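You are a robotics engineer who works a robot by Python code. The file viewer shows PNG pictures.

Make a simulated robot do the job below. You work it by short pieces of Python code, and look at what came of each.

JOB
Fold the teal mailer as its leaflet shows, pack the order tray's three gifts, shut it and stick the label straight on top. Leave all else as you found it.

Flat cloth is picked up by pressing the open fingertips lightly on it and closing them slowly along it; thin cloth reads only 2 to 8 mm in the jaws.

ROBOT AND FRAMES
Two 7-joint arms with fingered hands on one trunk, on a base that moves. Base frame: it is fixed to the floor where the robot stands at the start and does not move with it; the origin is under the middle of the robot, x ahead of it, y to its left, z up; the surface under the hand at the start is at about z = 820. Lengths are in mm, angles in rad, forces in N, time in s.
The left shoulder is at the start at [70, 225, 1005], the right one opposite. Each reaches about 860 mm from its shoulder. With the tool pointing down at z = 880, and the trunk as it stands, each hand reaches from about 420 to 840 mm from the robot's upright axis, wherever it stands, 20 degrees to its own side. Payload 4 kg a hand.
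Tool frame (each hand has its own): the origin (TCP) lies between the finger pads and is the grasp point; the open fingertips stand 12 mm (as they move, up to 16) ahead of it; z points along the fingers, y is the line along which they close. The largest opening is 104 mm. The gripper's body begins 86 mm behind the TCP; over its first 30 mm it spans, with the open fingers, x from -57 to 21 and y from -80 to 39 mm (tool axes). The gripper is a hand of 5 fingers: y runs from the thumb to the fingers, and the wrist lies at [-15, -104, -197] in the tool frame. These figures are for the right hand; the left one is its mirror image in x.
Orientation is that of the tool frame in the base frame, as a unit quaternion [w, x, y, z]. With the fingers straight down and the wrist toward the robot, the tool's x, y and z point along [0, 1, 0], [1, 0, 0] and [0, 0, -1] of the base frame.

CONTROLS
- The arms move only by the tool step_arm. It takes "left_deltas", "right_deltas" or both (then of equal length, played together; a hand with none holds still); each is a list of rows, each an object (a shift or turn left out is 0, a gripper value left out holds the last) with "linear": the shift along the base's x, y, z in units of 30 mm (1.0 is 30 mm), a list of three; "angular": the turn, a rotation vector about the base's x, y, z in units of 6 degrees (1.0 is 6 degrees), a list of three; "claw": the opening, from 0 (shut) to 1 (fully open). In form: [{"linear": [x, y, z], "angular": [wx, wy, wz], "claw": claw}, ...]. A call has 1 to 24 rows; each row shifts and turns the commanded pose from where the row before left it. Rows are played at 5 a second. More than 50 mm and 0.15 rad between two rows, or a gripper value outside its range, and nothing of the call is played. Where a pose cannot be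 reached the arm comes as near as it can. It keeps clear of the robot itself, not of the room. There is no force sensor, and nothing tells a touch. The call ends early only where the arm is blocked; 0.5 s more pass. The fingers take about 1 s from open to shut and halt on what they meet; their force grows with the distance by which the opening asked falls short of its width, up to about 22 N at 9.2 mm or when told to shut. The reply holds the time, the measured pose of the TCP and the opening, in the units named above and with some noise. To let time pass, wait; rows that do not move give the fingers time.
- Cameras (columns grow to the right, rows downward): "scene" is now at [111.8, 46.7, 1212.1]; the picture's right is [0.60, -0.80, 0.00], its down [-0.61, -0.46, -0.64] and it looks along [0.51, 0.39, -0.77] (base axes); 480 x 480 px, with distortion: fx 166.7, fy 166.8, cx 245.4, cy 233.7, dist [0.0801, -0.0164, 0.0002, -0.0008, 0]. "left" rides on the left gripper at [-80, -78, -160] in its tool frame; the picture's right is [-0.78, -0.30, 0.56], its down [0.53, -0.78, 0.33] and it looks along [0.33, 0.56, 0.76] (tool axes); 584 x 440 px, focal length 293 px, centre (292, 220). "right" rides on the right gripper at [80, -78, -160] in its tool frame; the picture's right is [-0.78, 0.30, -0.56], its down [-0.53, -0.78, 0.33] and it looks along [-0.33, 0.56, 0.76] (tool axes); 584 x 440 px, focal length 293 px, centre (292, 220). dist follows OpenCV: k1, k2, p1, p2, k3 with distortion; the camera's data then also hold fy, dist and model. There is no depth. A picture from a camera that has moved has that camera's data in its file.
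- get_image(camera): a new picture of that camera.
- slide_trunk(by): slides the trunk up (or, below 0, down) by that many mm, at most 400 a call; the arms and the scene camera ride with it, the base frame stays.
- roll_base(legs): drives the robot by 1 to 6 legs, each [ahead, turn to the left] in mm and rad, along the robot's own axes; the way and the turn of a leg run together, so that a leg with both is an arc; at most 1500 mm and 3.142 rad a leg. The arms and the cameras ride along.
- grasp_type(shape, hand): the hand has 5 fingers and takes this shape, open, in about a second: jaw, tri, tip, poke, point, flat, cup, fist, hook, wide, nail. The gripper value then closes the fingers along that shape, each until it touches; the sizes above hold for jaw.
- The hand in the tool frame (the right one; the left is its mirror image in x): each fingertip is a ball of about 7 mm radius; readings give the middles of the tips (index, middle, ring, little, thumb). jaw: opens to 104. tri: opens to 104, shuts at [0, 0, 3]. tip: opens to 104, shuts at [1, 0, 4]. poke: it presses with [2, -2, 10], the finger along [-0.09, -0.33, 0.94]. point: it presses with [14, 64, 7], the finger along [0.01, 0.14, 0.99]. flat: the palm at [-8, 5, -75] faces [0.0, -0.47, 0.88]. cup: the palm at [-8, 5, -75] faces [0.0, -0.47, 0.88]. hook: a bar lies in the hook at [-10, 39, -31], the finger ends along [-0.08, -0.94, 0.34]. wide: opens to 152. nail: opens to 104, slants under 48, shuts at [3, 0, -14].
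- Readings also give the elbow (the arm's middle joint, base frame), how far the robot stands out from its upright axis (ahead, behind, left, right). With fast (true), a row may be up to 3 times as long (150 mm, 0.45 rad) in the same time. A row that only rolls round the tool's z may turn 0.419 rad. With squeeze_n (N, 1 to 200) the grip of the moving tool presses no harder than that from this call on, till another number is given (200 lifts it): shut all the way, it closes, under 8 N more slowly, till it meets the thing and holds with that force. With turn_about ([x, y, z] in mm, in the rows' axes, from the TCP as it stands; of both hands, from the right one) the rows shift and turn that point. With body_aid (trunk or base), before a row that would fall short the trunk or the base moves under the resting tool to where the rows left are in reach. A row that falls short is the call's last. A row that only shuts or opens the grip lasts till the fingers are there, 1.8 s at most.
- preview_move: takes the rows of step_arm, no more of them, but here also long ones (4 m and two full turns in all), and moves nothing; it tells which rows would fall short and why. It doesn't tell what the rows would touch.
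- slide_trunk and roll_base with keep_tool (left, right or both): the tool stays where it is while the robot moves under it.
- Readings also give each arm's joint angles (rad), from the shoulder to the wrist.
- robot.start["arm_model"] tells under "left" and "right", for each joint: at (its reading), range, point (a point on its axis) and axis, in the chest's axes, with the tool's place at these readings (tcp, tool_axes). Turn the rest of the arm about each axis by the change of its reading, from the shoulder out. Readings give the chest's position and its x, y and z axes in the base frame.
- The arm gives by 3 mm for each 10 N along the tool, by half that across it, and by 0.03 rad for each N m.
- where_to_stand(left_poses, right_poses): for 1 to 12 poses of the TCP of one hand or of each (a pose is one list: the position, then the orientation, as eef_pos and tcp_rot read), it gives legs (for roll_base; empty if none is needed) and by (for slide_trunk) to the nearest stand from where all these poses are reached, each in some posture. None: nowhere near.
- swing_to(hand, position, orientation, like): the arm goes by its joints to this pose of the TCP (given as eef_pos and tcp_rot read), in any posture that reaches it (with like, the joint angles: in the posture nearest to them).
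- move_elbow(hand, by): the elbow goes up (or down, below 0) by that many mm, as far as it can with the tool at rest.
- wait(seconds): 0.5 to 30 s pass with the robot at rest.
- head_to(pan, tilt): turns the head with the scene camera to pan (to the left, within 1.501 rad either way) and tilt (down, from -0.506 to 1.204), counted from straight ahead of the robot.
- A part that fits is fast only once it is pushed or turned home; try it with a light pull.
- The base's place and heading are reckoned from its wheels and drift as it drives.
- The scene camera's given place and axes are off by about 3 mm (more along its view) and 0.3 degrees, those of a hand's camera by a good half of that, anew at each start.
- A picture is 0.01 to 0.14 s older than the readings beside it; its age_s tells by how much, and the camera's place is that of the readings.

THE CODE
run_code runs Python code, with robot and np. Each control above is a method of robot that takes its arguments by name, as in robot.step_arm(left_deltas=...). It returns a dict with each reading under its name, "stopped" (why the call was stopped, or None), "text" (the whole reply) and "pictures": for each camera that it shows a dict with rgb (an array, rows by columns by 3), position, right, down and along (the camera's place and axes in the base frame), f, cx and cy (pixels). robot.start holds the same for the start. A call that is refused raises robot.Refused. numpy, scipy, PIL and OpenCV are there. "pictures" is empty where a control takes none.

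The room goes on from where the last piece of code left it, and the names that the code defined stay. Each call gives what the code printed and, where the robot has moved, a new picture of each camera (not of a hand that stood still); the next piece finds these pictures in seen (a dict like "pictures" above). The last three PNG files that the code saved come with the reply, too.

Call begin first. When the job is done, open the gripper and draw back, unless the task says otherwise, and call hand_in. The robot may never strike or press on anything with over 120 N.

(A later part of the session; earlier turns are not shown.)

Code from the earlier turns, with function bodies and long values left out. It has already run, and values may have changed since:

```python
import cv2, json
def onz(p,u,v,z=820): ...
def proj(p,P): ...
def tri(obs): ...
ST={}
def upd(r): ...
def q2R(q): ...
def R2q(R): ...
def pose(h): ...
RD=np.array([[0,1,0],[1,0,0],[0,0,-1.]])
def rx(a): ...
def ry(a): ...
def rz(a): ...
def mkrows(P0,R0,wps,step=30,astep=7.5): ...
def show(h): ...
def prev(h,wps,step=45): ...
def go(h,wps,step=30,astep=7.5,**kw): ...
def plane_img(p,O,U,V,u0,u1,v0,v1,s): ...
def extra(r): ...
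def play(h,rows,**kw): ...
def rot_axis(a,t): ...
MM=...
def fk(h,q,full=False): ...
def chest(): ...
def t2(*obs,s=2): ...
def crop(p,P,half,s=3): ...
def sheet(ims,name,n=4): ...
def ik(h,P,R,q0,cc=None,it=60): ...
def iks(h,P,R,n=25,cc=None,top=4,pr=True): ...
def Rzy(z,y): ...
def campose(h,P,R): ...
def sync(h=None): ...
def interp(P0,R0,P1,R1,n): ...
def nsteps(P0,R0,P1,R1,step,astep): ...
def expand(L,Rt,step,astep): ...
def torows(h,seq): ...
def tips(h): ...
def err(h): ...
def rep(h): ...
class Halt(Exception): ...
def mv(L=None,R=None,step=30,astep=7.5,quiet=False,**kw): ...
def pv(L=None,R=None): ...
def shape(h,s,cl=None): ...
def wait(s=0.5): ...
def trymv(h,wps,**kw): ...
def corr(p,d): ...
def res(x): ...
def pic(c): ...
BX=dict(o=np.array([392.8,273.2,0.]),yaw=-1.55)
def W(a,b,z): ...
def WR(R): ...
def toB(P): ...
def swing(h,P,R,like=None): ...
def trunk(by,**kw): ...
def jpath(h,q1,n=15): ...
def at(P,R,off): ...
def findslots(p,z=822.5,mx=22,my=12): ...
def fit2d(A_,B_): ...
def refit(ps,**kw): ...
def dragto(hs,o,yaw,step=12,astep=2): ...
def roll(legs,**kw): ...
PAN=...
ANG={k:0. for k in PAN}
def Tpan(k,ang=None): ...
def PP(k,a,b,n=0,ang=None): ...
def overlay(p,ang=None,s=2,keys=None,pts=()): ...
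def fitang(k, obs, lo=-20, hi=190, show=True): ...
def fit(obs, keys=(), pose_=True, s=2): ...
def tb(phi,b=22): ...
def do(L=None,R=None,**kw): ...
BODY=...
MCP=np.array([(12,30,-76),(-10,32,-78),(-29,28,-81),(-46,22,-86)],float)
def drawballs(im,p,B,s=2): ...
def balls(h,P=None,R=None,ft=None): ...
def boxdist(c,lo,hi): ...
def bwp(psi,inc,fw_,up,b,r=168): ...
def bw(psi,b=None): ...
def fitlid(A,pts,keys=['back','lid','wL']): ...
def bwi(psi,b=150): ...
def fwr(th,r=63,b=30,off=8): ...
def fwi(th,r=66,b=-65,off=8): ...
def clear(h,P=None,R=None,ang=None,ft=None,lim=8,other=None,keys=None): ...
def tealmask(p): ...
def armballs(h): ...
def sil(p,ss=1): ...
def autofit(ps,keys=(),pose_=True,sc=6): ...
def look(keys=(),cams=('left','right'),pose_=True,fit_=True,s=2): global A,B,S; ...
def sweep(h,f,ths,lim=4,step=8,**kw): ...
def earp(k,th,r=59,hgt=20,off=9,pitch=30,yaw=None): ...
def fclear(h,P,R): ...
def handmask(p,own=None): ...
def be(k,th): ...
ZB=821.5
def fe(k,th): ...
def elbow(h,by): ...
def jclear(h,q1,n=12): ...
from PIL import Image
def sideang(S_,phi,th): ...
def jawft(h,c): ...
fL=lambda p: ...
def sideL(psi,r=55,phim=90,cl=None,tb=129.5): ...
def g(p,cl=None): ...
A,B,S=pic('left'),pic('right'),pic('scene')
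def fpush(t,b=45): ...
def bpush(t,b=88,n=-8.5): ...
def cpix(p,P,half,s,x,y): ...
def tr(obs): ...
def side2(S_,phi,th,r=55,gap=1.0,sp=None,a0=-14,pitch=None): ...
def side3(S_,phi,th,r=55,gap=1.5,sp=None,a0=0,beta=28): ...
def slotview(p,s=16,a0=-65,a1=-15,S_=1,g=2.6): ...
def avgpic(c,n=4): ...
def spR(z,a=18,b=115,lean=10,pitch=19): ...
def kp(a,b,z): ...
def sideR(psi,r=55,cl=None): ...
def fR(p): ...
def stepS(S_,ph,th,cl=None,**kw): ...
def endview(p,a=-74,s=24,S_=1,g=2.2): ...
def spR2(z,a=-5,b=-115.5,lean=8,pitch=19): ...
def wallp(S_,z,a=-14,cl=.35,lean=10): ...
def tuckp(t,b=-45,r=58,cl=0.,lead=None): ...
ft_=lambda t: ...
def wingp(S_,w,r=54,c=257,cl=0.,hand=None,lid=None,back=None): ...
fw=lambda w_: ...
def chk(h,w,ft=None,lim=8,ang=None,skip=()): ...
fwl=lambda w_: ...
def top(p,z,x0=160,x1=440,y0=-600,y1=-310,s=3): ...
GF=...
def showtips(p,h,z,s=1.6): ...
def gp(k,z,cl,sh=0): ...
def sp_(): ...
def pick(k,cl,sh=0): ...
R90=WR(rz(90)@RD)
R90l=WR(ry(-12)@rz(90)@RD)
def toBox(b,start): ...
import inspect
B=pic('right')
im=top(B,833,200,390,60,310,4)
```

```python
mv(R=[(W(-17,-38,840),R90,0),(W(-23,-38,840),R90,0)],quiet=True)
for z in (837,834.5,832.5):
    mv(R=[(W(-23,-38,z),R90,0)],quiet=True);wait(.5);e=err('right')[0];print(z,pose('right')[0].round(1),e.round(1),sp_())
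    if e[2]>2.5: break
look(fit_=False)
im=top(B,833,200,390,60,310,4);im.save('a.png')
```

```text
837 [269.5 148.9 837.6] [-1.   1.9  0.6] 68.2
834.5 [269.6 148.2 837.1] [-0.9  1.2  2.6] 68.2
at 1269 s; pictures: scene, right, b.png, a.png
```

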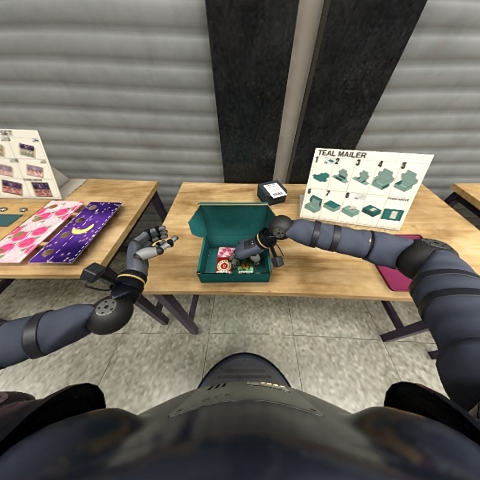

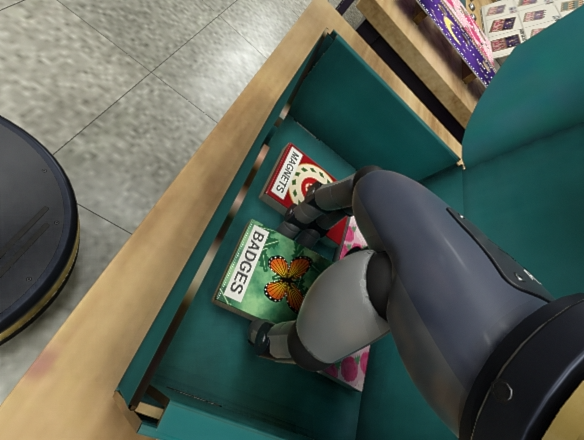

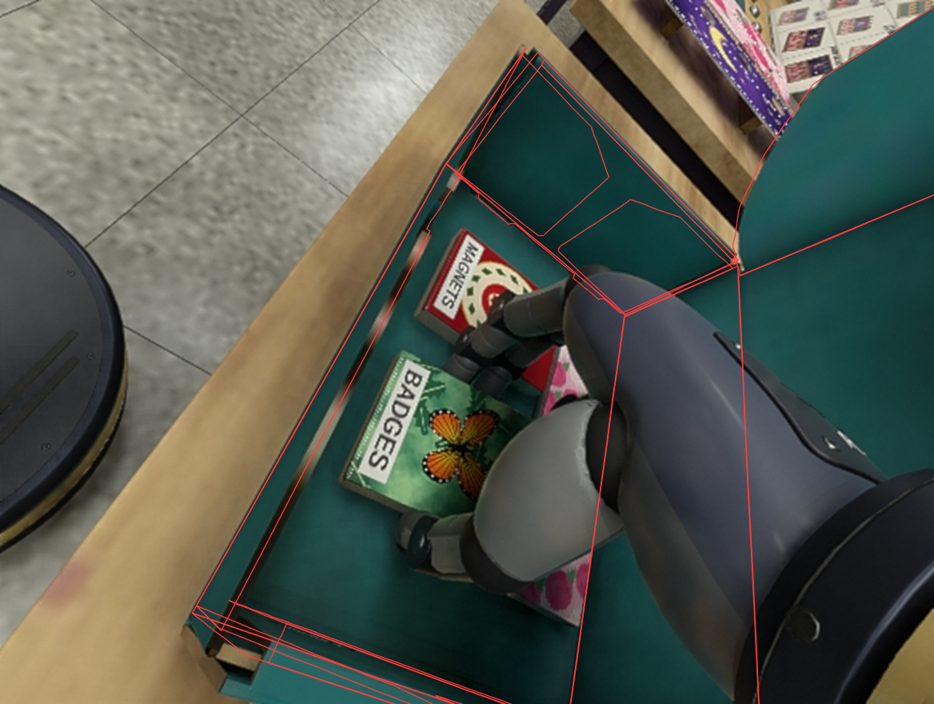

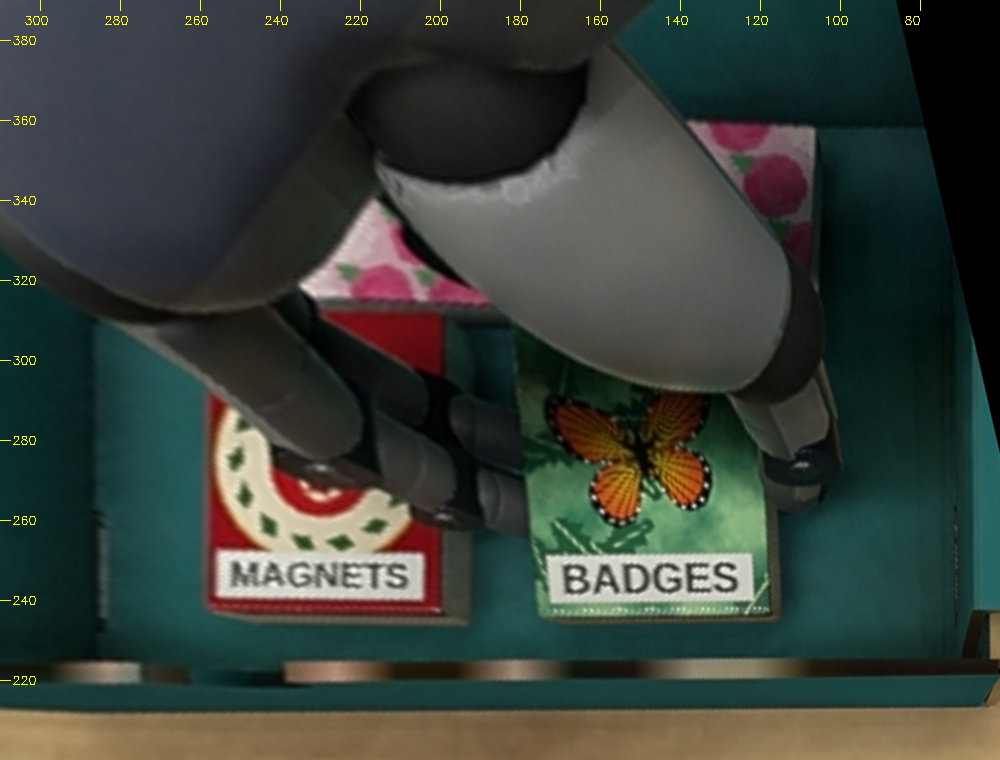

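```python
mv(R=[(W(-23,-38,836.5),R90,0)],quiet=True)
mv(R=[(W(-23,-38,836.5),R90,.61)],quiet=True,squeeze_n=200);wait(.7);print(sp_())
w=[(W(-23,-36,846),WR(ry(-5)@rz(90)@RD),.61),(W(-23,-34,875),R90l,.61),(W(-26,-34,928),R90l,.61)]
chk('right',w,lim=10)
mv(R=w,step=10)
look(fit_=False)
```

```text
79.6
right clear [((1, 'tmcp', 'siR'), [270.0, 148.0, 841.0]), ((2, 'tmcp', 'siR'), [270.0, 149.0, 846.0]), ((4, 'tmcp', 'siR'), [270.0, 150.0, 856.0])]
R [267.6 151.3 926.6] err [ 0.1  0.3 -1.4] [-0.2  0.3 -0.4] w 64.7 t 1273.3
at 1273 s; pictures: scene, right, a.png, b.png
```

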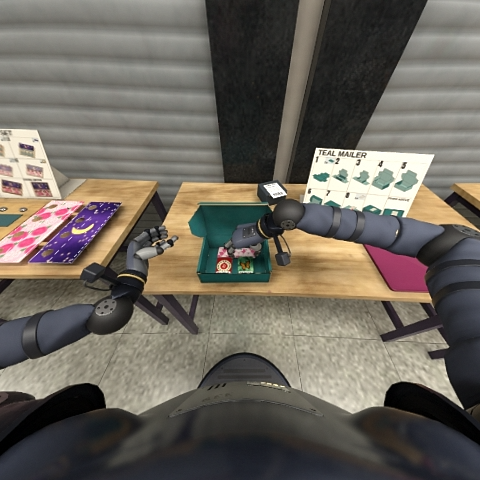

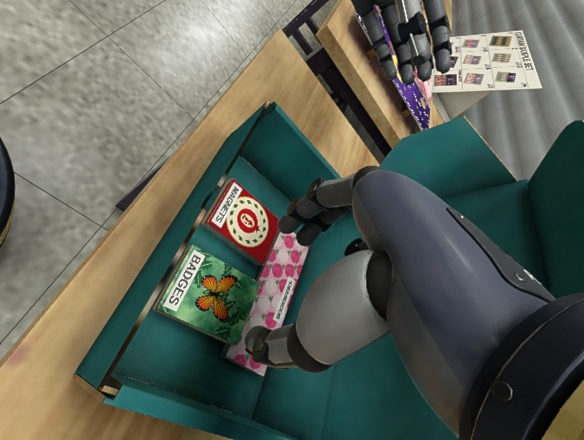

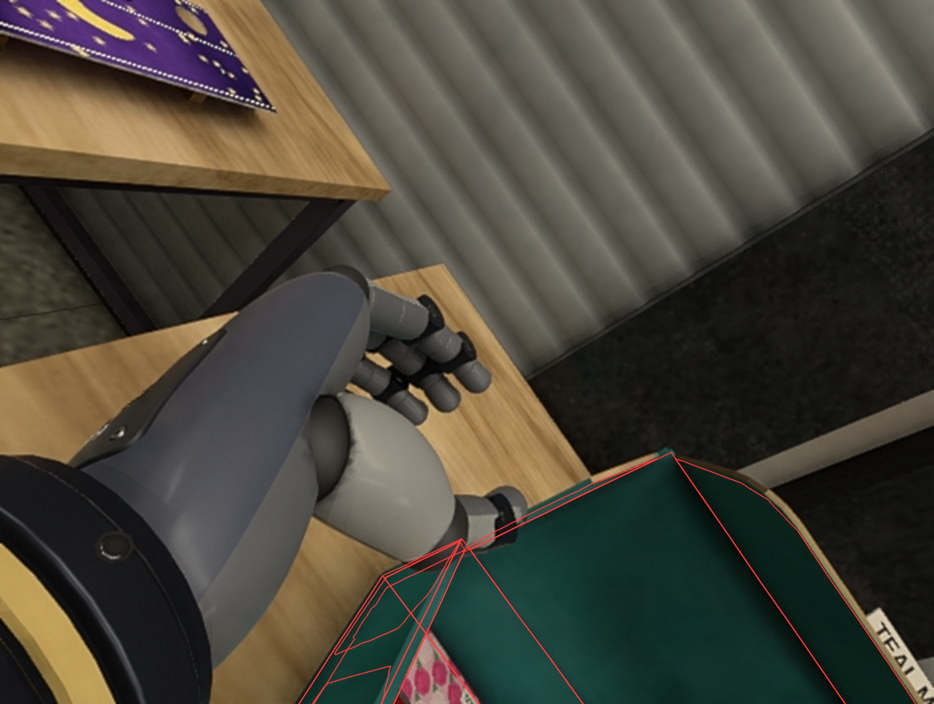

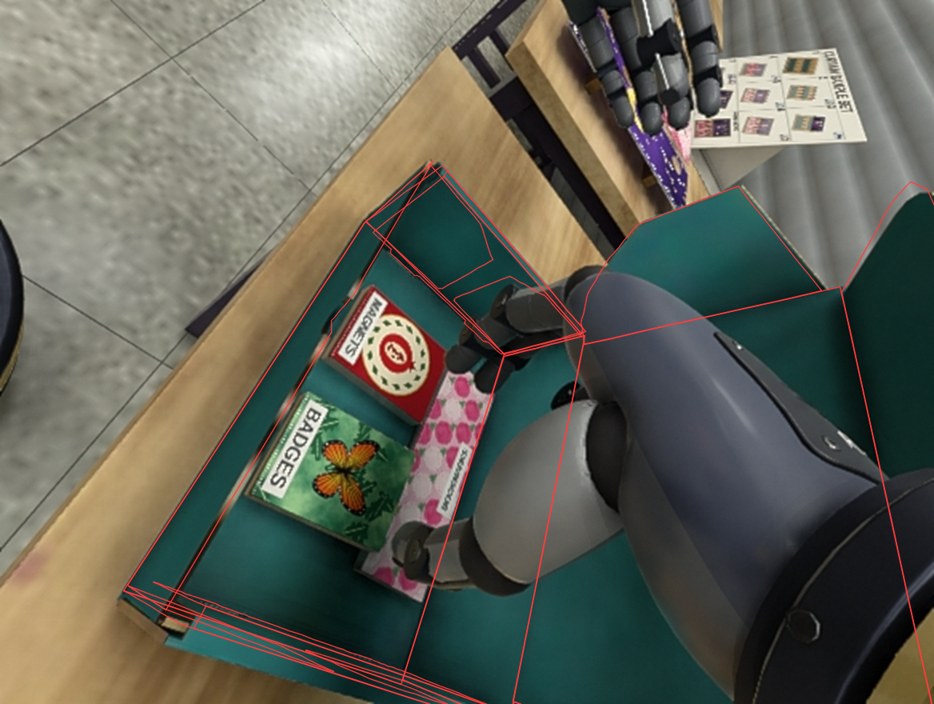

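```python
w=[(W(-45,-34,940),R90l,.61),(np.array([235,-40,950.]),R90l,.61)]
chk('right',w,lim=10);do(R=w,step=20)
for k in ('lid','wL','tuck','front','back'): print(k,PAN[k])
print(BODY,MCP,ZB);print(ST['right_fingertips'],ST['left_fingertips'],ST['right_joint angles'],ST['left_joint angles'],ST['chest position'],ST['trunk travel left (down, up)'])
```

```text
right clear []
PV ['every row is in reach']
R [232.9 -38.6 949.3] err [-2.1  1.4 -0.7] [ 0.   0.2 -0.5] w 64.7 t 1276.2
lid ('back', (155, 0), (1, 0), [(155, -108.5), (304, -108.5), (304, 108.5), (155, 108.5)])
wL ('lid', (0, 108.5), (0, 1), [(156, 108.5), (160, 125), (172, 143), (192, 160), (219, 176), (274, 176), (296, 108.5)])
tuck ('lid', (304, 0), (1, 0), [(304, -104), (358, -104), (371, -99), (377, -85), (377, 85), (371, 99), (358, 104), (304, 104)])
front ('base', (-78, 0), (-1, 0), [(-78, -117), (-155, -117), (-155, -11), (-144, 0), (-155, 11), (-155, 117), (-78, 117)])
back ('base', (78, 0), (1, 0), [(78, -117), (155, -117), (155, 117), (78, 117)])
[((-15, -104, -197), 42), ((-14, -68, -160), 33), ((0, -28, -120), 24), ((-28, -28, -120), 24), ((5, 5, -97), 18), ((-15, 5, -97), 18), ((-38, 2, -100), 18), ((84, -85, -169), 27), ((45, -90, -172), 12), ((8, -35, -85), 19)] [[ 12.  30. -76.]
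 [-10.  32. -78.]
 [-29.  28. -81.]
 [-46.  22. -86.]] 821.5
[[7.8, 39.2, 3.8], [-7.7, 37.7, 4.0], [-25.2, -7.0, -55.2], [-36.2, -8.4, -62.5], [0.6, -40.6, 2.5]] [[-6.3, 28.0, 3.9], [11.8, 28.2, 3.5], [28.3, 28.1, 0.3], [42.9, 30.3, -11.5], [0.1, -28.7, 3.6]] [1.243, 1.246, -1.328, 2.196, 1.723, -0.951, -0.787] [0.363, 1.335, -1.119, 2.466, 2.37, 1.119, 0.241] [-179.2, 149.9, 1180.6] [-674.0, 266.0]
at 1276 s; pictures: scene, right
```

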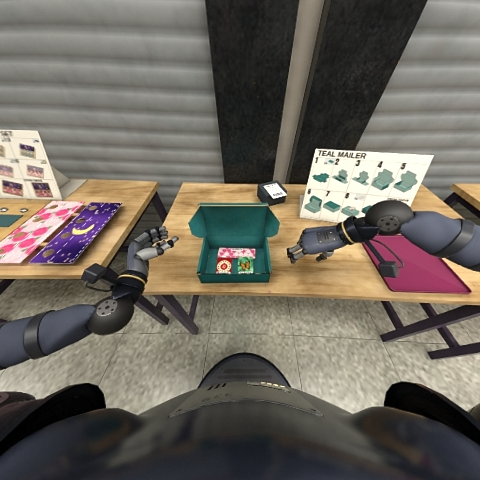

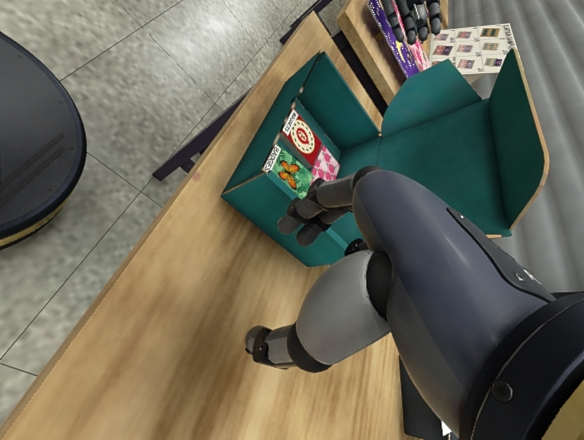

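```python
look(('lid','tuck','wL','wR'),cams=('right','scene'))
def trift(h,c):
    f=jawft(h,c);m=np.array([1 if h=='right' else -1,1,1]);f[2]=np.array([-25.2,-7,-55.2])*m;f[3]=np.array([-36.2,-8.4,-62.5])*m;f[1,0]+=3*m[0];return f
def wp2(S_,w,lid,phi=50,dl=None,r=52,c=262,cl=0.,back=0,w2=None):
    s=1 if S_=='L' else -1
    a=dict(ANG);a['wL']=a['wR']=w;a['lid']=lid
    Rp,_=Tpan('w'+S_,a);u,d,m=Rp[:,0],s*Rp[:,1],Rp[:,2]
    dl=np.interp(w,[60,95],[12,25]) if dl is None else dl
    ph=np.radians(phi);R=Rzy(-(np.cos(ph)*d+np.sin(ph)*u),-m)@rx(dl)
    return at(PP('w'+S_,c,s*(108.5+r),0,a),R,[0,0,3.5+back]),R,cl,a
for phi in (45,55,65):
  print('phi',phi)
  for w,l in ((62,-1),(93,0),(93,25),(93,50)):
    PL,RL,_,a=wp2('L',w,l,phi);PR,RR,_,a=wp2('R',w,l,phi)
    wl=PL+RL@[15,-104,-197]
    print(w,l,PL.round(),'wrist',wl.round(),[x for x in clear('left',PL,RL,a,trift('left',0),lim=12,other=balls('right',PR,RR,trift('right',0))) if not (x[2]=='wL' and x[1] in('tip0','tip1','thumb'))][:5])
```

```text
fit o [294.3 182.7] yaw 0.2 {'lid': -1.5, 'tuck': 63.6, 'wL': 64.8, 'wR': 71.2}
phi 45
62 -1 [ 332.  318. 1010.] wrist [ 167.  342. 1159.] []
93 0 [ 323.  290. 1009.] wrist [ 161.  267. 1161.] [(9, 'tIP', 'wL')]
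93 25 [281. 290. 977.] wrist [  70.  266. 1046.] [(9, 'tIP', 'wL')]
93 50 [256. 290. 931.] wrist [ 36. 266. 904.] [(-1, 'tip2', 'front'), (0, 'dip2', 'soL'), (0, 'dip2', 'spL'), (1, 'dip3', 'soL')]
phi 55
62 -1 [ 332.  317. 1010.] wrist [ 193.  329. 1185.] []
93 0 [ 324.  290. 1010.] wrist [ 190.  268. 1187.] [(10, 'tIP', 'wL')]
93 25 [281. 290. 978.] wrist [  85.  268. 1082.] [(10, 'tIP', 'wL')]
93 50 [256. 290. 931.] wrist [ 35. 268. 943.] [(3, 'dip3', 'front'), (3, 'dip3', 'soL'), (4, 'dip2', 'soL'), (4, 'dip2', 'spL')]
phi 65
62 -1 [ 332.  317. 1011.] wrist [ 222.  315. 1205.] []
93 0 [ 324.  290. 1010.] wrist [ 223.  270. 1208.] [(4, 'tmcp', 'tuck'), (10, 'tIP', 'wL'), (12, 'thenar', 'tuck')]
93 25 [282. 290. 978.] wrist [ 107.  270. 1115.] [(4, 'tmcp', 'tuck'), (10, 'tIP', 'wL'), (12, 'thenar', 'tuck')]
93 50 [257. 290. 932.] wrist [ 40. 269. 982.] [(4, 'tmcp', 'tuck'), (7, 'dip3', 'front'), (8, 'dip3', 'soL'), (9, 'dip2', 'soL')]
at 1276 s; pictures: a.png, b.png
```

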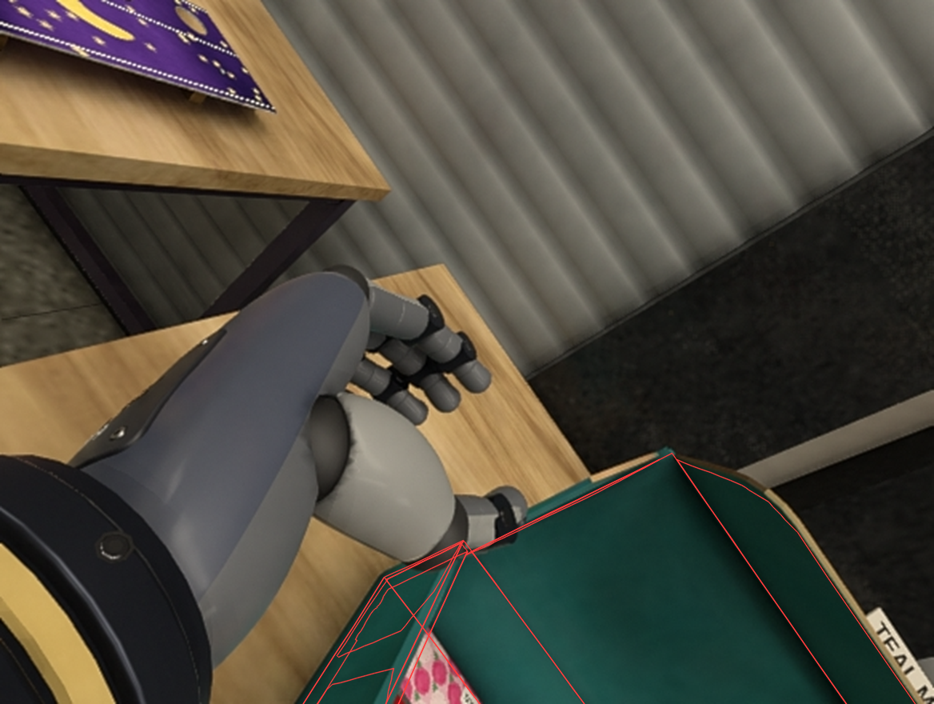

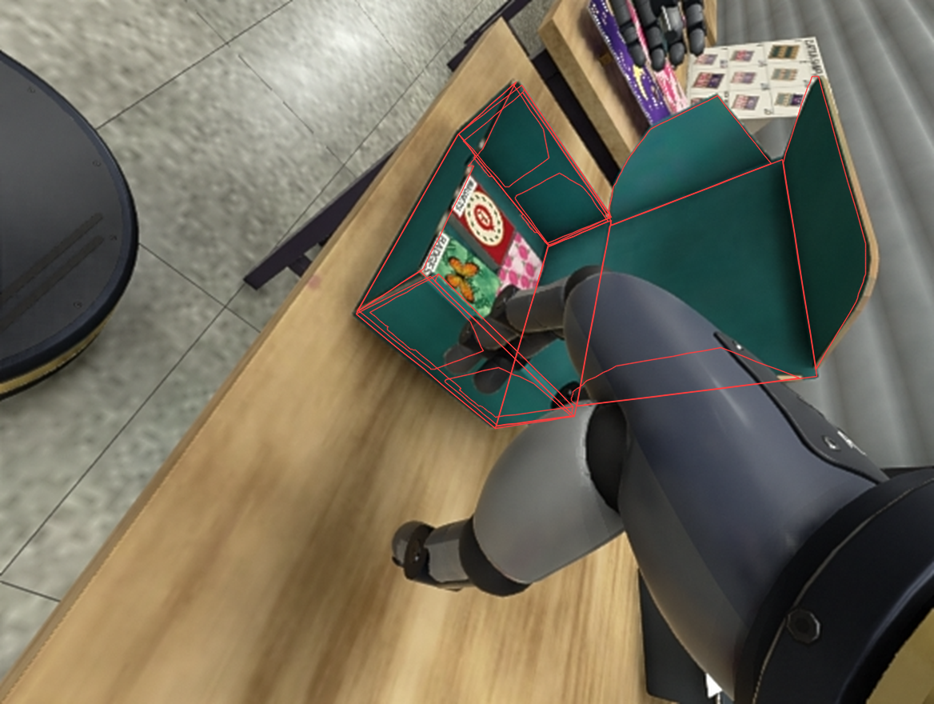

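```python
BX['o']=np.array([294.,183.5,0]);BX['yaw']=0.1;ANG.update(lid=-1,wL=63,wR=63,tuck=63)
print(MM['left']['rg'].round(2).tolist(),MM['right']['rg'].round(2).tolist())
def ikm(h,P,R,q0,cc,n=25):
    rg=MM[h]['rg'];q,e,el=ik(h,P,R,q0,cc)
    mg=lambda q:np.minimum(q-rg[:,0],rg[:,1]-q)
    best=(mg(q).min() if e<2e-3 else -e,q,el)
    for sg in(1,-1):
        qq=q.copy()
        for i in range(n):
            p,r,pts,axs=fk(h,qq,True);J=np.vstack([np.cross(axs,p-pts).T/300,axs.T]);nv=np.linalg.svd(J)[2][-1]
            if i==0: nv=nv*sg*np.sign(nv[2])
            else: nv=nv*np.sign(nv@pn)
            pn=nv;qq,e,el=ik(h,P,R,qq+nv*.1,cc,it=8)
            if e>2e-3: break
            if mg(qq).min()>best[0]: best=(mg(qq).min(),qq.copy(),el)
    return best
c0,C0=chest()
def backp(b=20,z=868,lean=12,gap=0): return W(79.5+13+gap,b,z),WR(ry(-lean)@rz(-90)@RD),0
seqL=[wp2('L',w,l,55)[:2] for w,l in ((62,-1),(93,0),(93,25),(93,48))]+[backp()[:2]]
for dx in (-60,-110,-160):
  for dz in (-60,40,140):
    cc=(c0+[dx,35,dz],C0);q=np.array(ST['left_joint angles']);o=[]
    for P,R in seqL:
        m,q,el=ikm('left',P,R,q,cc,10);o.append(round(m,2))
    print(dx,dz,o)
```

```text
[[-1.15, 2.97], [-0.4, 2.57], [-2.57, 2.57], [0.03, 2.51], [-2.86, 2.86], [-2.01, 2.01], [-3.0, 3.0]] [[-1.15, 2.97], [-0.4, 2.57], [-2.57, 2.57], [0.03, 2.51], [-2.86, 2.86], [-2.01, 2.01], [-3.0, 3.0]]
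-60 -60 [np.float64(-0.01), np.float64(-0.1), np.float64(0.19), np.float64(0.21), np.float64(0.68)]
-60 40 [np.float64(0.12), np.float64(0.06), np.float64(0.3), np.float64(0.45), np.float64(0.77)]
-60 140 [np.float64(0.11), np.float64(0.22), np.float64(0.44), np.float64(0.77), np.float64(0.45)]
-110 -60 [np.float64(0.53), np.float64(0.19), np.float64(0.09), np.float64(0.34), np.float64(0.68)]
-110 40 [np.float64(0.12), np.float64(0.12), np.float64(0.32), np.float64(0.57), np.float64(0.61)]
-110 140 [np.float64(0.1), np.float64(0.2), np.float64(0.39), np.float64(0.77), np.float64(0.13)]
-160 -60 [np.float64(0.65), np.float64(0.29), np.float64(0.21), np.float64(0.45), np.float64(0.24)]
-160 40 [np.float64(0.12), np.float64(0.16), np.float64(0.28), np.float64(0.66), np.float64(-0.07)]
-160 140 [np.float64(0.11), np.float64(0.18), np.float64(0.35), np.float64(0.71), np.float64(-0.16)]
at 1276 s; pictures: none, as the robot has not moved
```

```python
for dx,dz,phi in ((-130,-40,55),(-130,80,55),(-130,-40,45),(-130,80,45),(-200,-40,50)):
    cc=(c0+[dx,35,dz],C0);q=np.array([0.363,1.335,-1.119,2.2,2.37,1.119,0.241]);print(dx,dz,phi)
    for w,l in ((62,-1),(93,0),(93,25),(93,48)):
        P,R=wp2('L',w,l,phi)[:2]
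        m,q,el=ikm('left',P,R,q,cc,25);print('  ',w,l,round(m,2),q.round(2),el.round())
```

```text
-130 -40 55
   62 -1 0.11 [ 0.81 -0.29  0.02  1.75  2.71  1.87 -2.07] [  5. 316. 938.]
   93 0 0.04 [ 0.81 -0.35 -0.1   1.7   2.52  1.97 -1.57] [ -1. 293. 943.]
   93 25 0.28 [ 0.4  -0.11 -0.41  2.08  2.58  1.62 -1.24] [-94. 364. 847.]
   93 48 0.44 [ 0.09  0.08 -0.55  2.07  2.25  1.08 -0.73] [-193.  425.  814.]
-130 80 55
   62 -1 0.11 [ 0.55 -0.3   0.03  1.73  2.73  1.58 -2.04] [ -58.  313. 1002.]
   93 0 0.18 [ 0.57 -0.2  -0.24  1.68  2.69  1.78 -1.36] [ -49.  338. 1000.]
   93 25 0.33 [ 0.17 -0.05 -0.42  1.94  2.53  1.29 -1.04] [-165.  386.  939.]
   93 48 0.73 [ 0.18  0.33 -0.85  1.78  2.13  1.15 -0.15] [-169.  502.  951.]
-130 -40 45
   62 -1 0.09 [ 0.7  -0.31  0.04  1.87  2.77  1.72 -2.05] [-20. 308. 914.]
   93 0 0.14 [ 0.71 -0.25 -0.24  1.82  2.61  1.87 -1.44] [-17. 323. 912.]
   93 25 0.35 [ 0.32 -0.02 -0.48  2.1   2.52  1.44 -1.07] [-118.  394.  833.]
   93 48 0.53 [ 0.06  0.13 -0.58  1.99  2.01  0.95 -0.44] [-201.  440.  814.]
-130 80 45
   62 -1 0.06 [ 0.44 -0.31  0.06  1.82  2.81  1.41 -2.03] [-87. 308. 985.]
   93 0 0.21 [ 0.45 -0.19 -0.28  1.77  2.63  1.6  -1.3 ] [-80. 342. 979.]
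   93 25 0.45 [ 0.14  0.07 -0.53  1.91  2.41  1.16 -0.78] [-175.  424.  937.]
   93 48 0.76 [ 0.24  0.36 -0.98  1.65  1.93  1.2   0.13] [-152.  510.  958.]
-200 -40 50
   62 -1 0.1 [ 0.91 -0.31  0.13  1.5   2.73  1.62 -2.04] [-48. 312. 963.]
   93 0 0.15 [ 0.92 -0.23 -0.17  1.45  2.71  1.79 -1.38] [-42. 332. 962.]
   93 25 0.25 [ 0.48 -0.15 -0.33  1.85  2.57  1.38 -1.19] [-142.  355.  861.]
   93 48 0.6 [ 0.34  0.21 -0.67  1.82  2.26  1.09 -0.44] [-185.  466.  840.]
at 1276 s; pictures: none, as the robot has not moved
```

```python
hp=ST['head pan, tilt'];print(hp,ST['stands out'],ST['robot x, y, heading'])
ims=[]
for pan in (1.5,-1.5):
    upd(robot.head_to(pan=pan,tilt=0.8));ims.append(pic('scene')['rgb'])
upd(robot.head_to(pan=0.0,tilt=float(hp[1])))
Image.fromarray(np.hstack(ims)).save('a.png')
```

```text
[0.0, 0.85] [495.0, 270.0, 610.0, 602.0] [-180.3, 148.2, -0.005]
at 1283 s; pictures: scene, a.png
```

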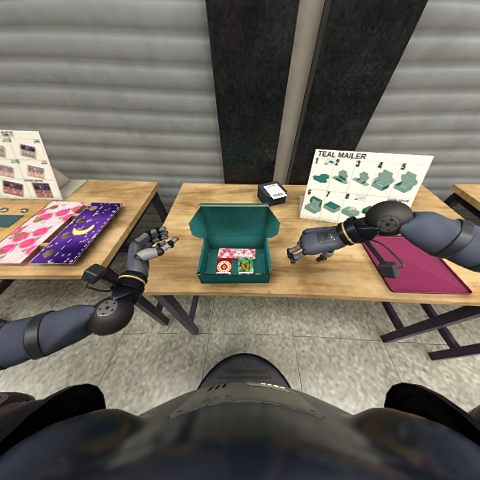

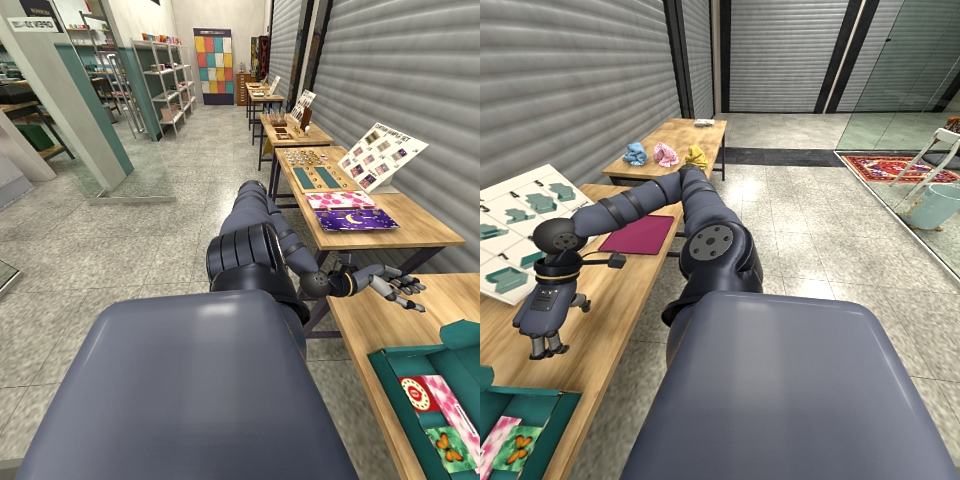

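```python
roll([[-120,0.0]]);trunk(70)
shape('left','tri',.45);shape('right','tri',.45)
rep('left');rep('right');print(ST['chest position'])
cc=chest()
def phi_(l): return float(np.interp(l,[0,48],[38,58]))
for h,S_ in(('left','L'),('right','R')):
    q=np.array(ST[h+'_joint angles']);print(h,q)
    for w,l,bk in ((63,-1,60),(63,-1,0),(93,0,0),(93,25,0),(93,48,0)):
        P,R=wp2(S_,w,l,phi_(l),back=bk)[:2]
        q,e,el=ik(h,P,R,q,cc);m,q2,el2=ikm(h,P,R,q,cc,12);print('  ',w,l,round(e,3),q.round(2),'|',round(m,2),q2.round(2),el2.round())
```

```text
base [-299.4, 148.7, 0.004]
L [ 163.2  381.2 1076.6] err [-1.7  1.2  1.2] [0. 0. 0.] w 47.3 t 1291.9
R [ 116.   -38.3 1019.7] err [ 0.  -0.1  0.1] [-0.  -0.1  0. ] w 46.5 t 1291.9
[-298.3, 150.7, 1251.2]
left [ 0.358  1.34  -1.115  2.475  2.37   1.122  0.239]
   63 -1 0.327 [ 1.9   0.94 -2.57  2.06  2.86  0.83  0.43] | -0.33 [ 1.9   0.94 -2.57  2.06  2.86  0.83  0.43] [ -30.  636. 1300.]
   63 -1 0.319 [ 1.82  0.75 -2.57  1.88  2.86  0.78  0.59] | -0.32 [ 1.82  0.75 -2.57  1.88  2.86  0.78  0.59] [  17.  593. 1297.]
   93 0 0.0 [ 0.42  0.07 -0.41  1.91  2.78  1.58 -1.12] | 0.22 [ 0.35 -0.14 -0.23  1.91  2.64  1.48 -1.33] [-98. 323. 952.]
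   93 25 0.0 [ 0.14  0.15 -0.48  2.02  2.55  1.24 -0.87] | 0.35 [ 0.06 -0.01 -0.35  2.02  2.51  1.13 -1.04] [-188.  365.  923.]
   93 48 0.0 [-0.06  0.17 -0.48  1.91  2.15  0.88 -0.47] | 0.61 [-0.03  0.21 -0.53  1.91  2.16  0.93 -0.42] [-222.  436.  926.]
right [ 1.237  1.244 -1.321  2.197  1.719 -0.955 -0.782]
   63 -1 0.0 [ 0.79  0.66 -0.88  2.08  0.27 -1.49  2.27] | 0.44 [ 1.1   0.79 -1.26  2.08  0.39 -1.39  2.54] [  -8. -297. 1145.]
   63 -1 0.0 [ 0.79  0.54 -0.94  1.89  0.18 -1.4   2.28] | 0.62 [ 0.88  0.59 -1.07  1.89  0.23 -1.38  2.38] [  -3. -244. 1079.]
   93 0 0.0 [ 0.78  0.3  -0.96  1.82 -0.06 -1.74  2.58] | 0.37 [ 0.49  0.   -0.57  1.82 -0.42 -1.63  2.16] [-57. -65. 969.]
   93 25 0.0 [ 0.6   0.39 -1.11  1.93 -0.41 -1.61  2.81] | 0.53 [ 0.3   0.16 -0.75  1.93 -0.64 -1.41  2.47] [-119. -115.  942.]
   93 48 0.0 [ 0.35  0.36 -1.08  1.82 -0.87 -1.37  3.  ] | 0.34 [-0.07 -0.06 -0.5   1.82 -1.16 -0.84  2.64] [-235.  -46.  922.]
at 1292 s; pictures: scene, right, left
```

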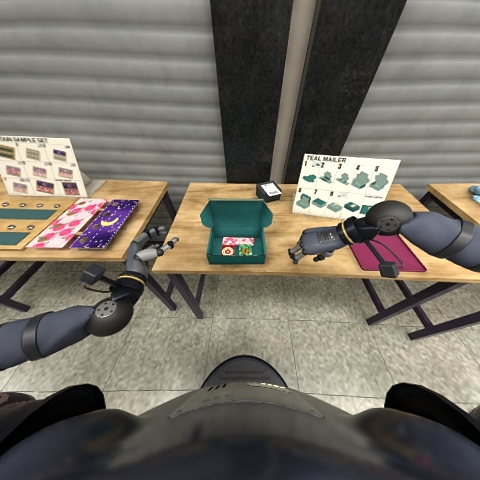

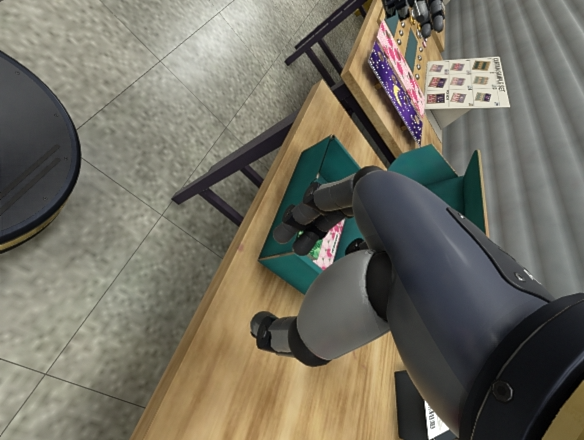

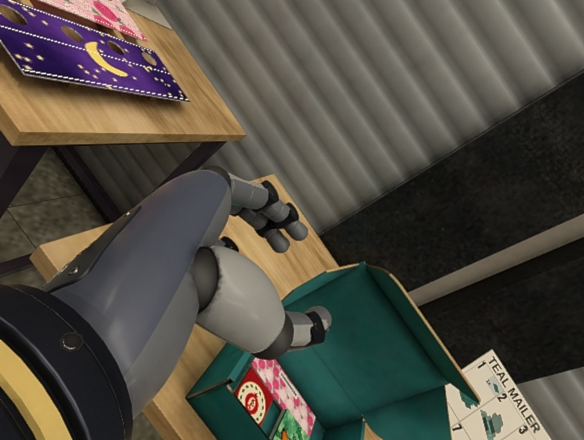

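```python
QS={}
for h,S_ in(('left','L'),('right','R')):
    P,R=wp2(S_,63,-1,38,back=95)[:2]
    m,q,el=ikm(h,P,R,np.array([1.1,0.79,-1.26,2.08,0.39,-1.39,2.54]),cc,8);QS[h]=(P,R,q)
    print(h,P.round(),round(m,2),q.round(2),el.round(),jpath(h,q),jclear(h,q,20))
```

```text
left [ 278.  370. 1069.] 0.33 [ 0.65  0.9  -0.65  2.18  0.44 -1.39  2.18] [ -85.  626. 1091.] (200, array([ 101.,  194., 1049.]), array([ 278.,  380., 1157.])) []
right [ 279.   -3. 1069.] 0.34 [ 1.29  0.9  -1.43  2.17  0.48 -1.37  2.64] [ -17. -322. 1194.] (34, array([116., -41., 999.]), array([ 279.,   -3., 1069.])) []
at 1292 s; pictures: none, as the robot has not moved
```

```python
P,R,q=QS['left']
for Pt,yw in (([170,560,1130],25),([150,600,1130],35),([200,520,1140],15)):
    Rt=rz(yw)@R;m,q1,el=ikm('left',np.array(Pt,float),Rt,q,cc,6);print(Pt,round(m,2),q1.round(2),jpath('left',q1),jclear('left',q1,20))
swing('right',QS['right'][0],QS['right'][1],QS['right'][2])
```

```text
[170, 560, 1130] 0.08 [ 0.29  1.93 -0.44  2.43  0.7  -1.07  2.89] (121, array([  92.,  294., 1059.]), array([ 170.,  560., 1151.])) []
[150, 600, 1130] 0.08 [ 0.54  1.89 -0.66  2.44  0.71 -1.22  2.91] (126, array([  87.,  288., 1051.]), array([ 163.,  600., 1148.])) []
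[200, 520, 1140] 0.14 [ 0.16  1.76 -0.18  2.37  0.77 -1.08  2.64] (127, array([ 107.,  288., 1077.]), array([ 200.,  520., 1159.])) []
R [ 278.2   -2.3 1069.3] err [-0.8  0.6  0.1] [ 0.2  0.  -0. ] w 46.1 t 1296.8
right P [ 278.2   -2.3 1069.3] y [ 0.59 -0.79 -0.17] z [ 0.55  0.55 -0.63] w 46.1 q [ 1.23  0.9  -1.35  2.17  0.47 -1.39  2.6 ] el [-20.7, -318.7, 1179.1]
at 1297 s; pictures: scene, right
```

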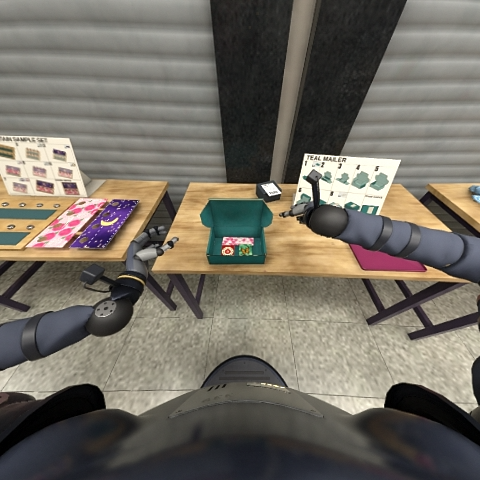

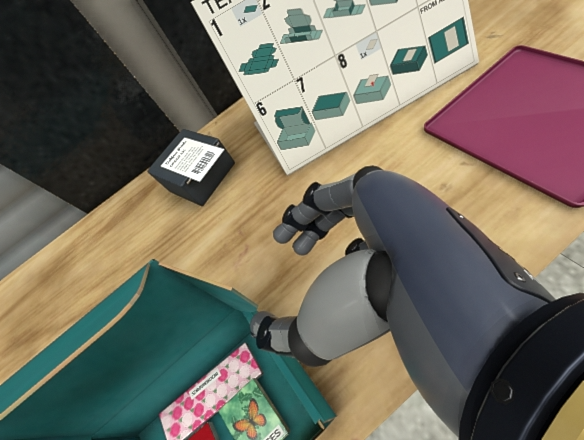

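```python
P,R,q=QS['left']
Pt=np.array([250,480,1130.]);Rt=rz(8)@R
q1,e,el=ik('left',Pt,Rt,np.array([0.9,1.1,-0.9,2.2,0.5,-1.3,2.4]),cc);print(q1.round(2),e,jpath('left',q1),jclear('left',q1,20))
if e<2e-3 and not jclear('left',q1,20):
    swing('left',Pt,Rt,q1)
    do(L=[(P,R,.45)]);show('left')
    look(('lid','tuck','wL','wR'),cams=('left','right','scene'))
```

```text
[ 0.9   1.37 -0.81  2.24  0.74 -1.23  2.34] 5.750705479896374e-06 (156, array([ 118.,  250., 1077.]), array([ 250.,  480., 1161.])) []
L [ 250.1  479.3 1129.9] err [ 0.1 -0.7 -0.1] [-0.2 -0.1 -0.1] w 47.5 t 1300.9
left P [ 250.1  479.3 1129.9] y [ 0.48  0.86 -0.17] z [ 0.62 -0.47 -0.62] w 47.5 q [ 0.87  1.36 -0.77  2.24  0.74 -1.24  2.34] el [-155.5, 695.1, 1208.1]
PV ['every row is in reach']
L [ 277.6  370.6 1070. ] err [-0.8  0.8  0.8] [-0.1 -0.   0. ] w 47.5 t 1302.5
left P [ 277.6  370.6 1070. ] y [ 0.59  0.79 -0.17] z [ 0.55 -0.55 -0.62] w 47.5 q [ 0.86  1.02 -0.9   2.18  0.49 -1.31  2.33] el [-77.0, 646.9, 1135.4]
fit o [298.3 185.3] yaw 1.1 {'lid': -0.4, 'tuck': 68.0, 'wL': 63.4, 'wR': 59.8}
at 1302 s; pictures: scene, left, a.png, b.png
```

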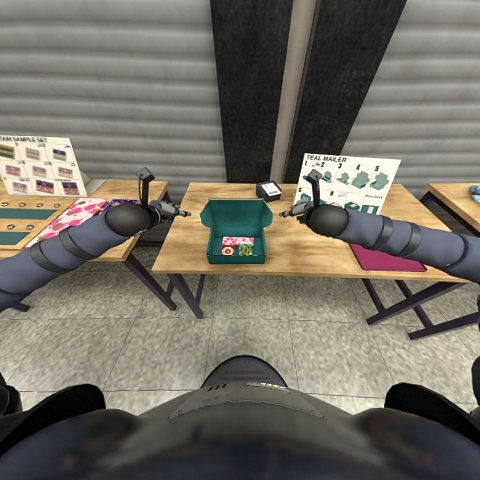

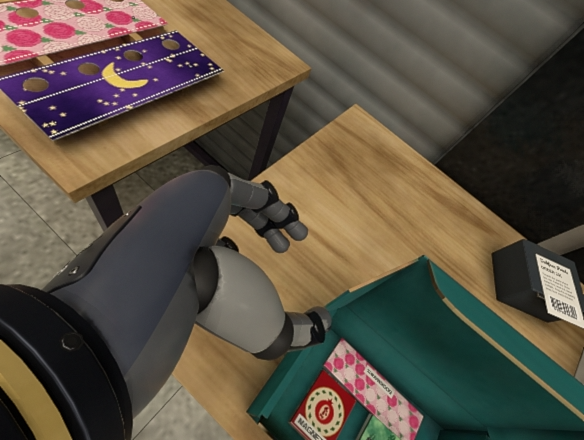

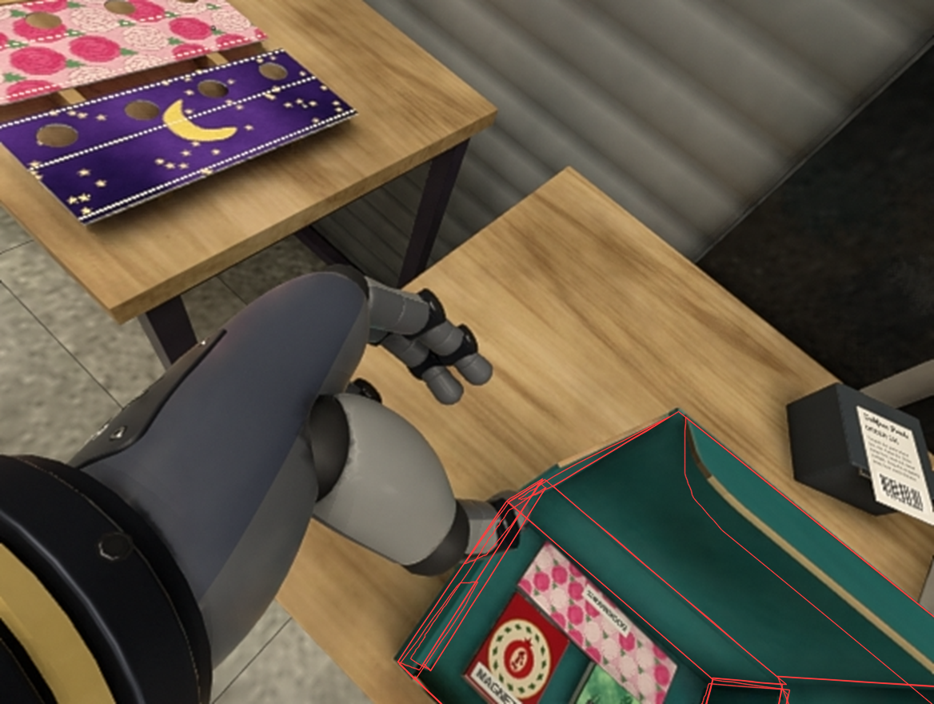

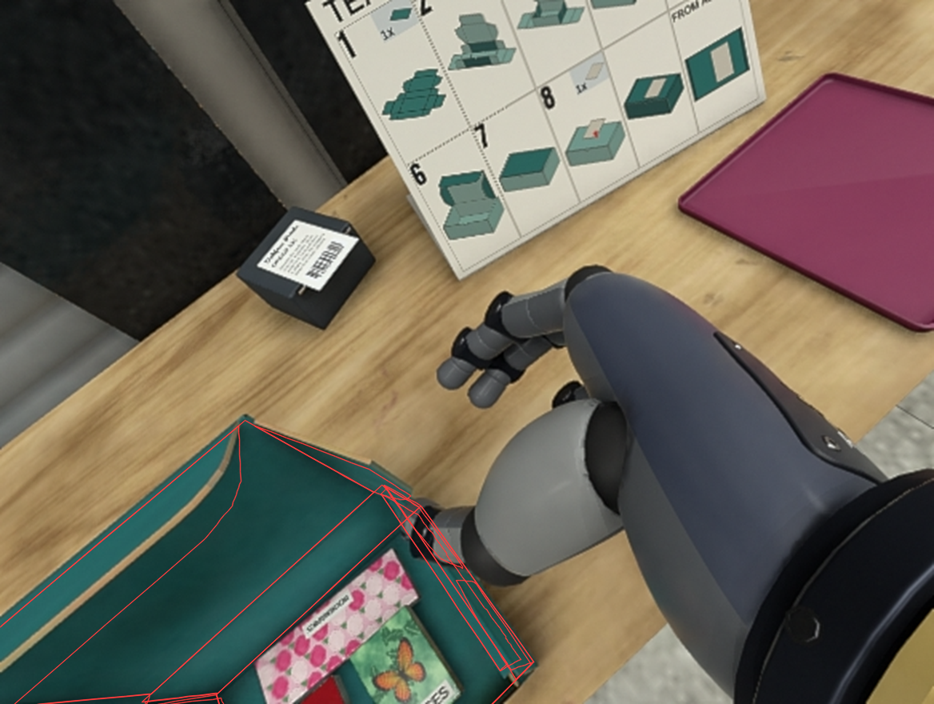

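```python
A=avgpic('left',3);B=avgpic('right',3)
ANG['tuck']=60
ims=[]
for p in (A,B):
    for P in (PP('wL',274,176) if p is A else PP('wR',274,-176),PP('lid',304,108.5 if p is A else -108.5),PP('lid',155,108.5 if p is A else -108.5),PP('front',-155,117 if p is A else -117)):
        u,v=proj(p,P);u0,v0=int(u)-30,int(v)-30
        im=Image.fromarray(p['rgb']).crop((u0,v0,u0+60,v0+60)).resize((300,300),Image.BICUBIC);a=np.array(im)
        cv2.circle(a,(int((u-u0+.5)*5),int((v-v0+.5)*5)),3,(255,0,0),-1);cv2.putText(a,'%d,%d'%(u0,v0),(2,14),0,.5,(255,255,0));ims.append(a)
Image.fromarray(np.vstack([np.hstack(ims[:4]),np.hstack(ims[4:])])).save('a.png')
```

```text
at 1302 s; pictures: a.png
```

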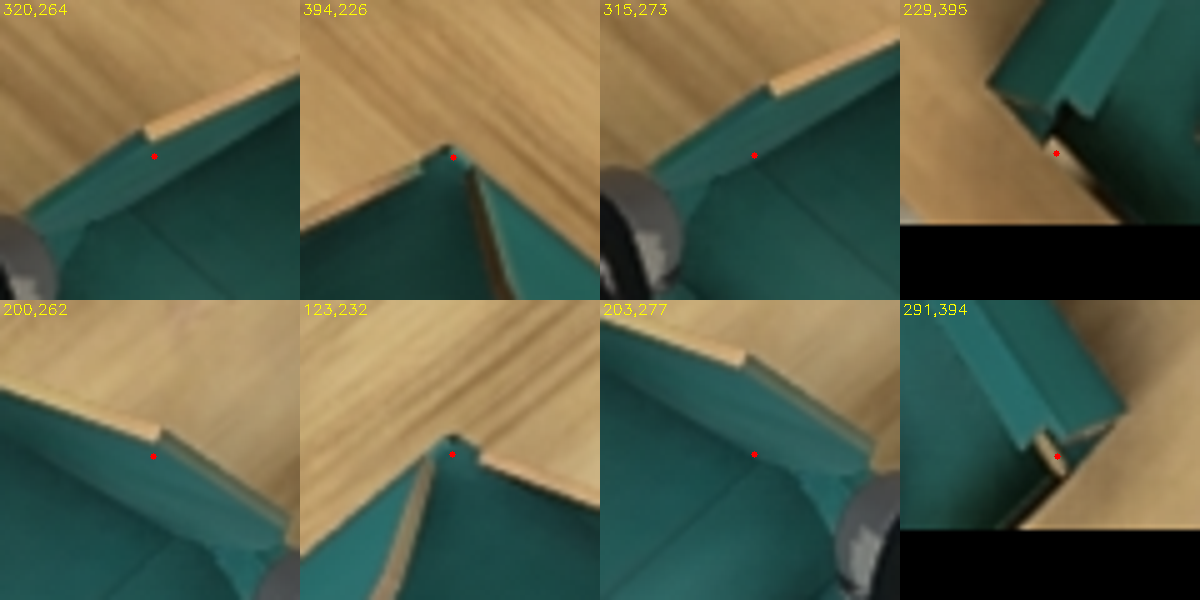

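```python
obs=[(A,'wL',274,176,348.9,290.5),(A,'lid',304,108.5,423.1,254.9),(B,'wR',274,-176,231.5,288.5),(B,'lid',304,-108.5,152.9,258.9),(A,'base',-77,120.5,246.5,411.1),(B,'base',-77,-120.5,335.9,415.1)]
fit(obs,('lid','wL','wR'),s=1)
ANG['tuck']=61
overlay(A).resize((934,704)).save('a.png');overlay(B).resize((934,704)).save('b.png')
```

```text
o [296.2 185.9] yaw 0.8 {'lid': np.float64(-1.9), 'wL': np.float64(61.3), 'wR': np.float64(56.4)} res [1.2 1.6 0.5 2.9 1.3 1.2]
at 1302 s; pictures: a.png, b.png
```

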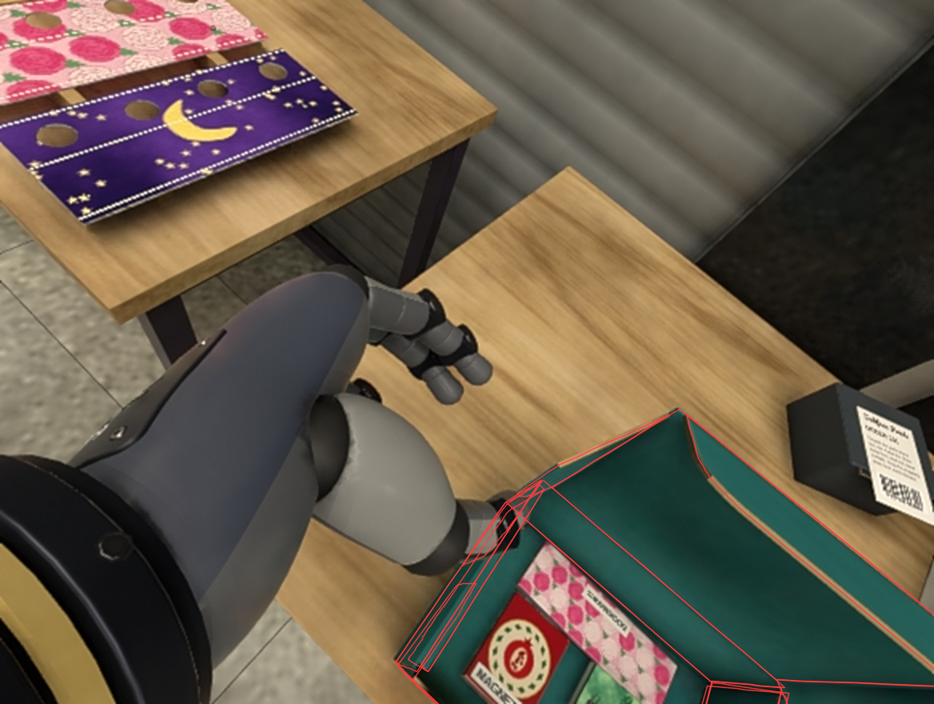

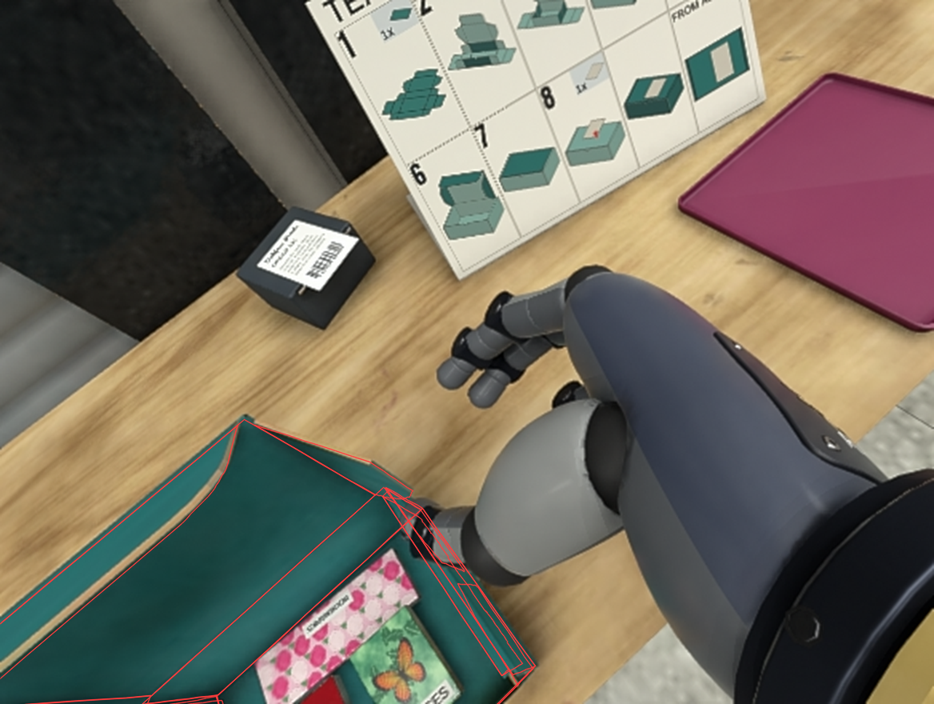

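```python
L0=-1.5
wl=[wp2('L',61,L0,38,back=b,cl=.38)[:3] for b in (45,0)];wr=[wp2('R',59,L0,38,back=b,cl=.38)[:3] for b in (45,0)]
chk('left',wl,trift('left',.38),10);chk('right',wr,trift('right',.38),10)
fl=[wp2('L',w,l,phi_(l))[:3] for w,l in((78,L0),(93,L0),(93,12),(93,24),(93,36),(93,48))];fr=[wp2('R',w,l,phi_(l))[:3] for w,l in((78,L0),(93,L0),(93,12),(93,24),(93,36),(93,48))]
if pv(L=wl+fl,R=wr+fr):
    mv(L=wl,R=wr,step=12);wait(.5);look(fit_=False)
```

```text
left clear []
right clear []
PV ['every row is in reach']
L [ 333.   322.5 1010.1] err [-0.4  0.4  0. ] [-0.2 -0.2  0.2] w 38.9 t 1304.8
R [ 337.1   48.7 1009.3] err [-0.9 -0.5 -0.7] [ 0.1  0.  -0.1] w 38.4 t 1304.8
at 1305 s; pictures: scene, right, left, a.png, b.png
```

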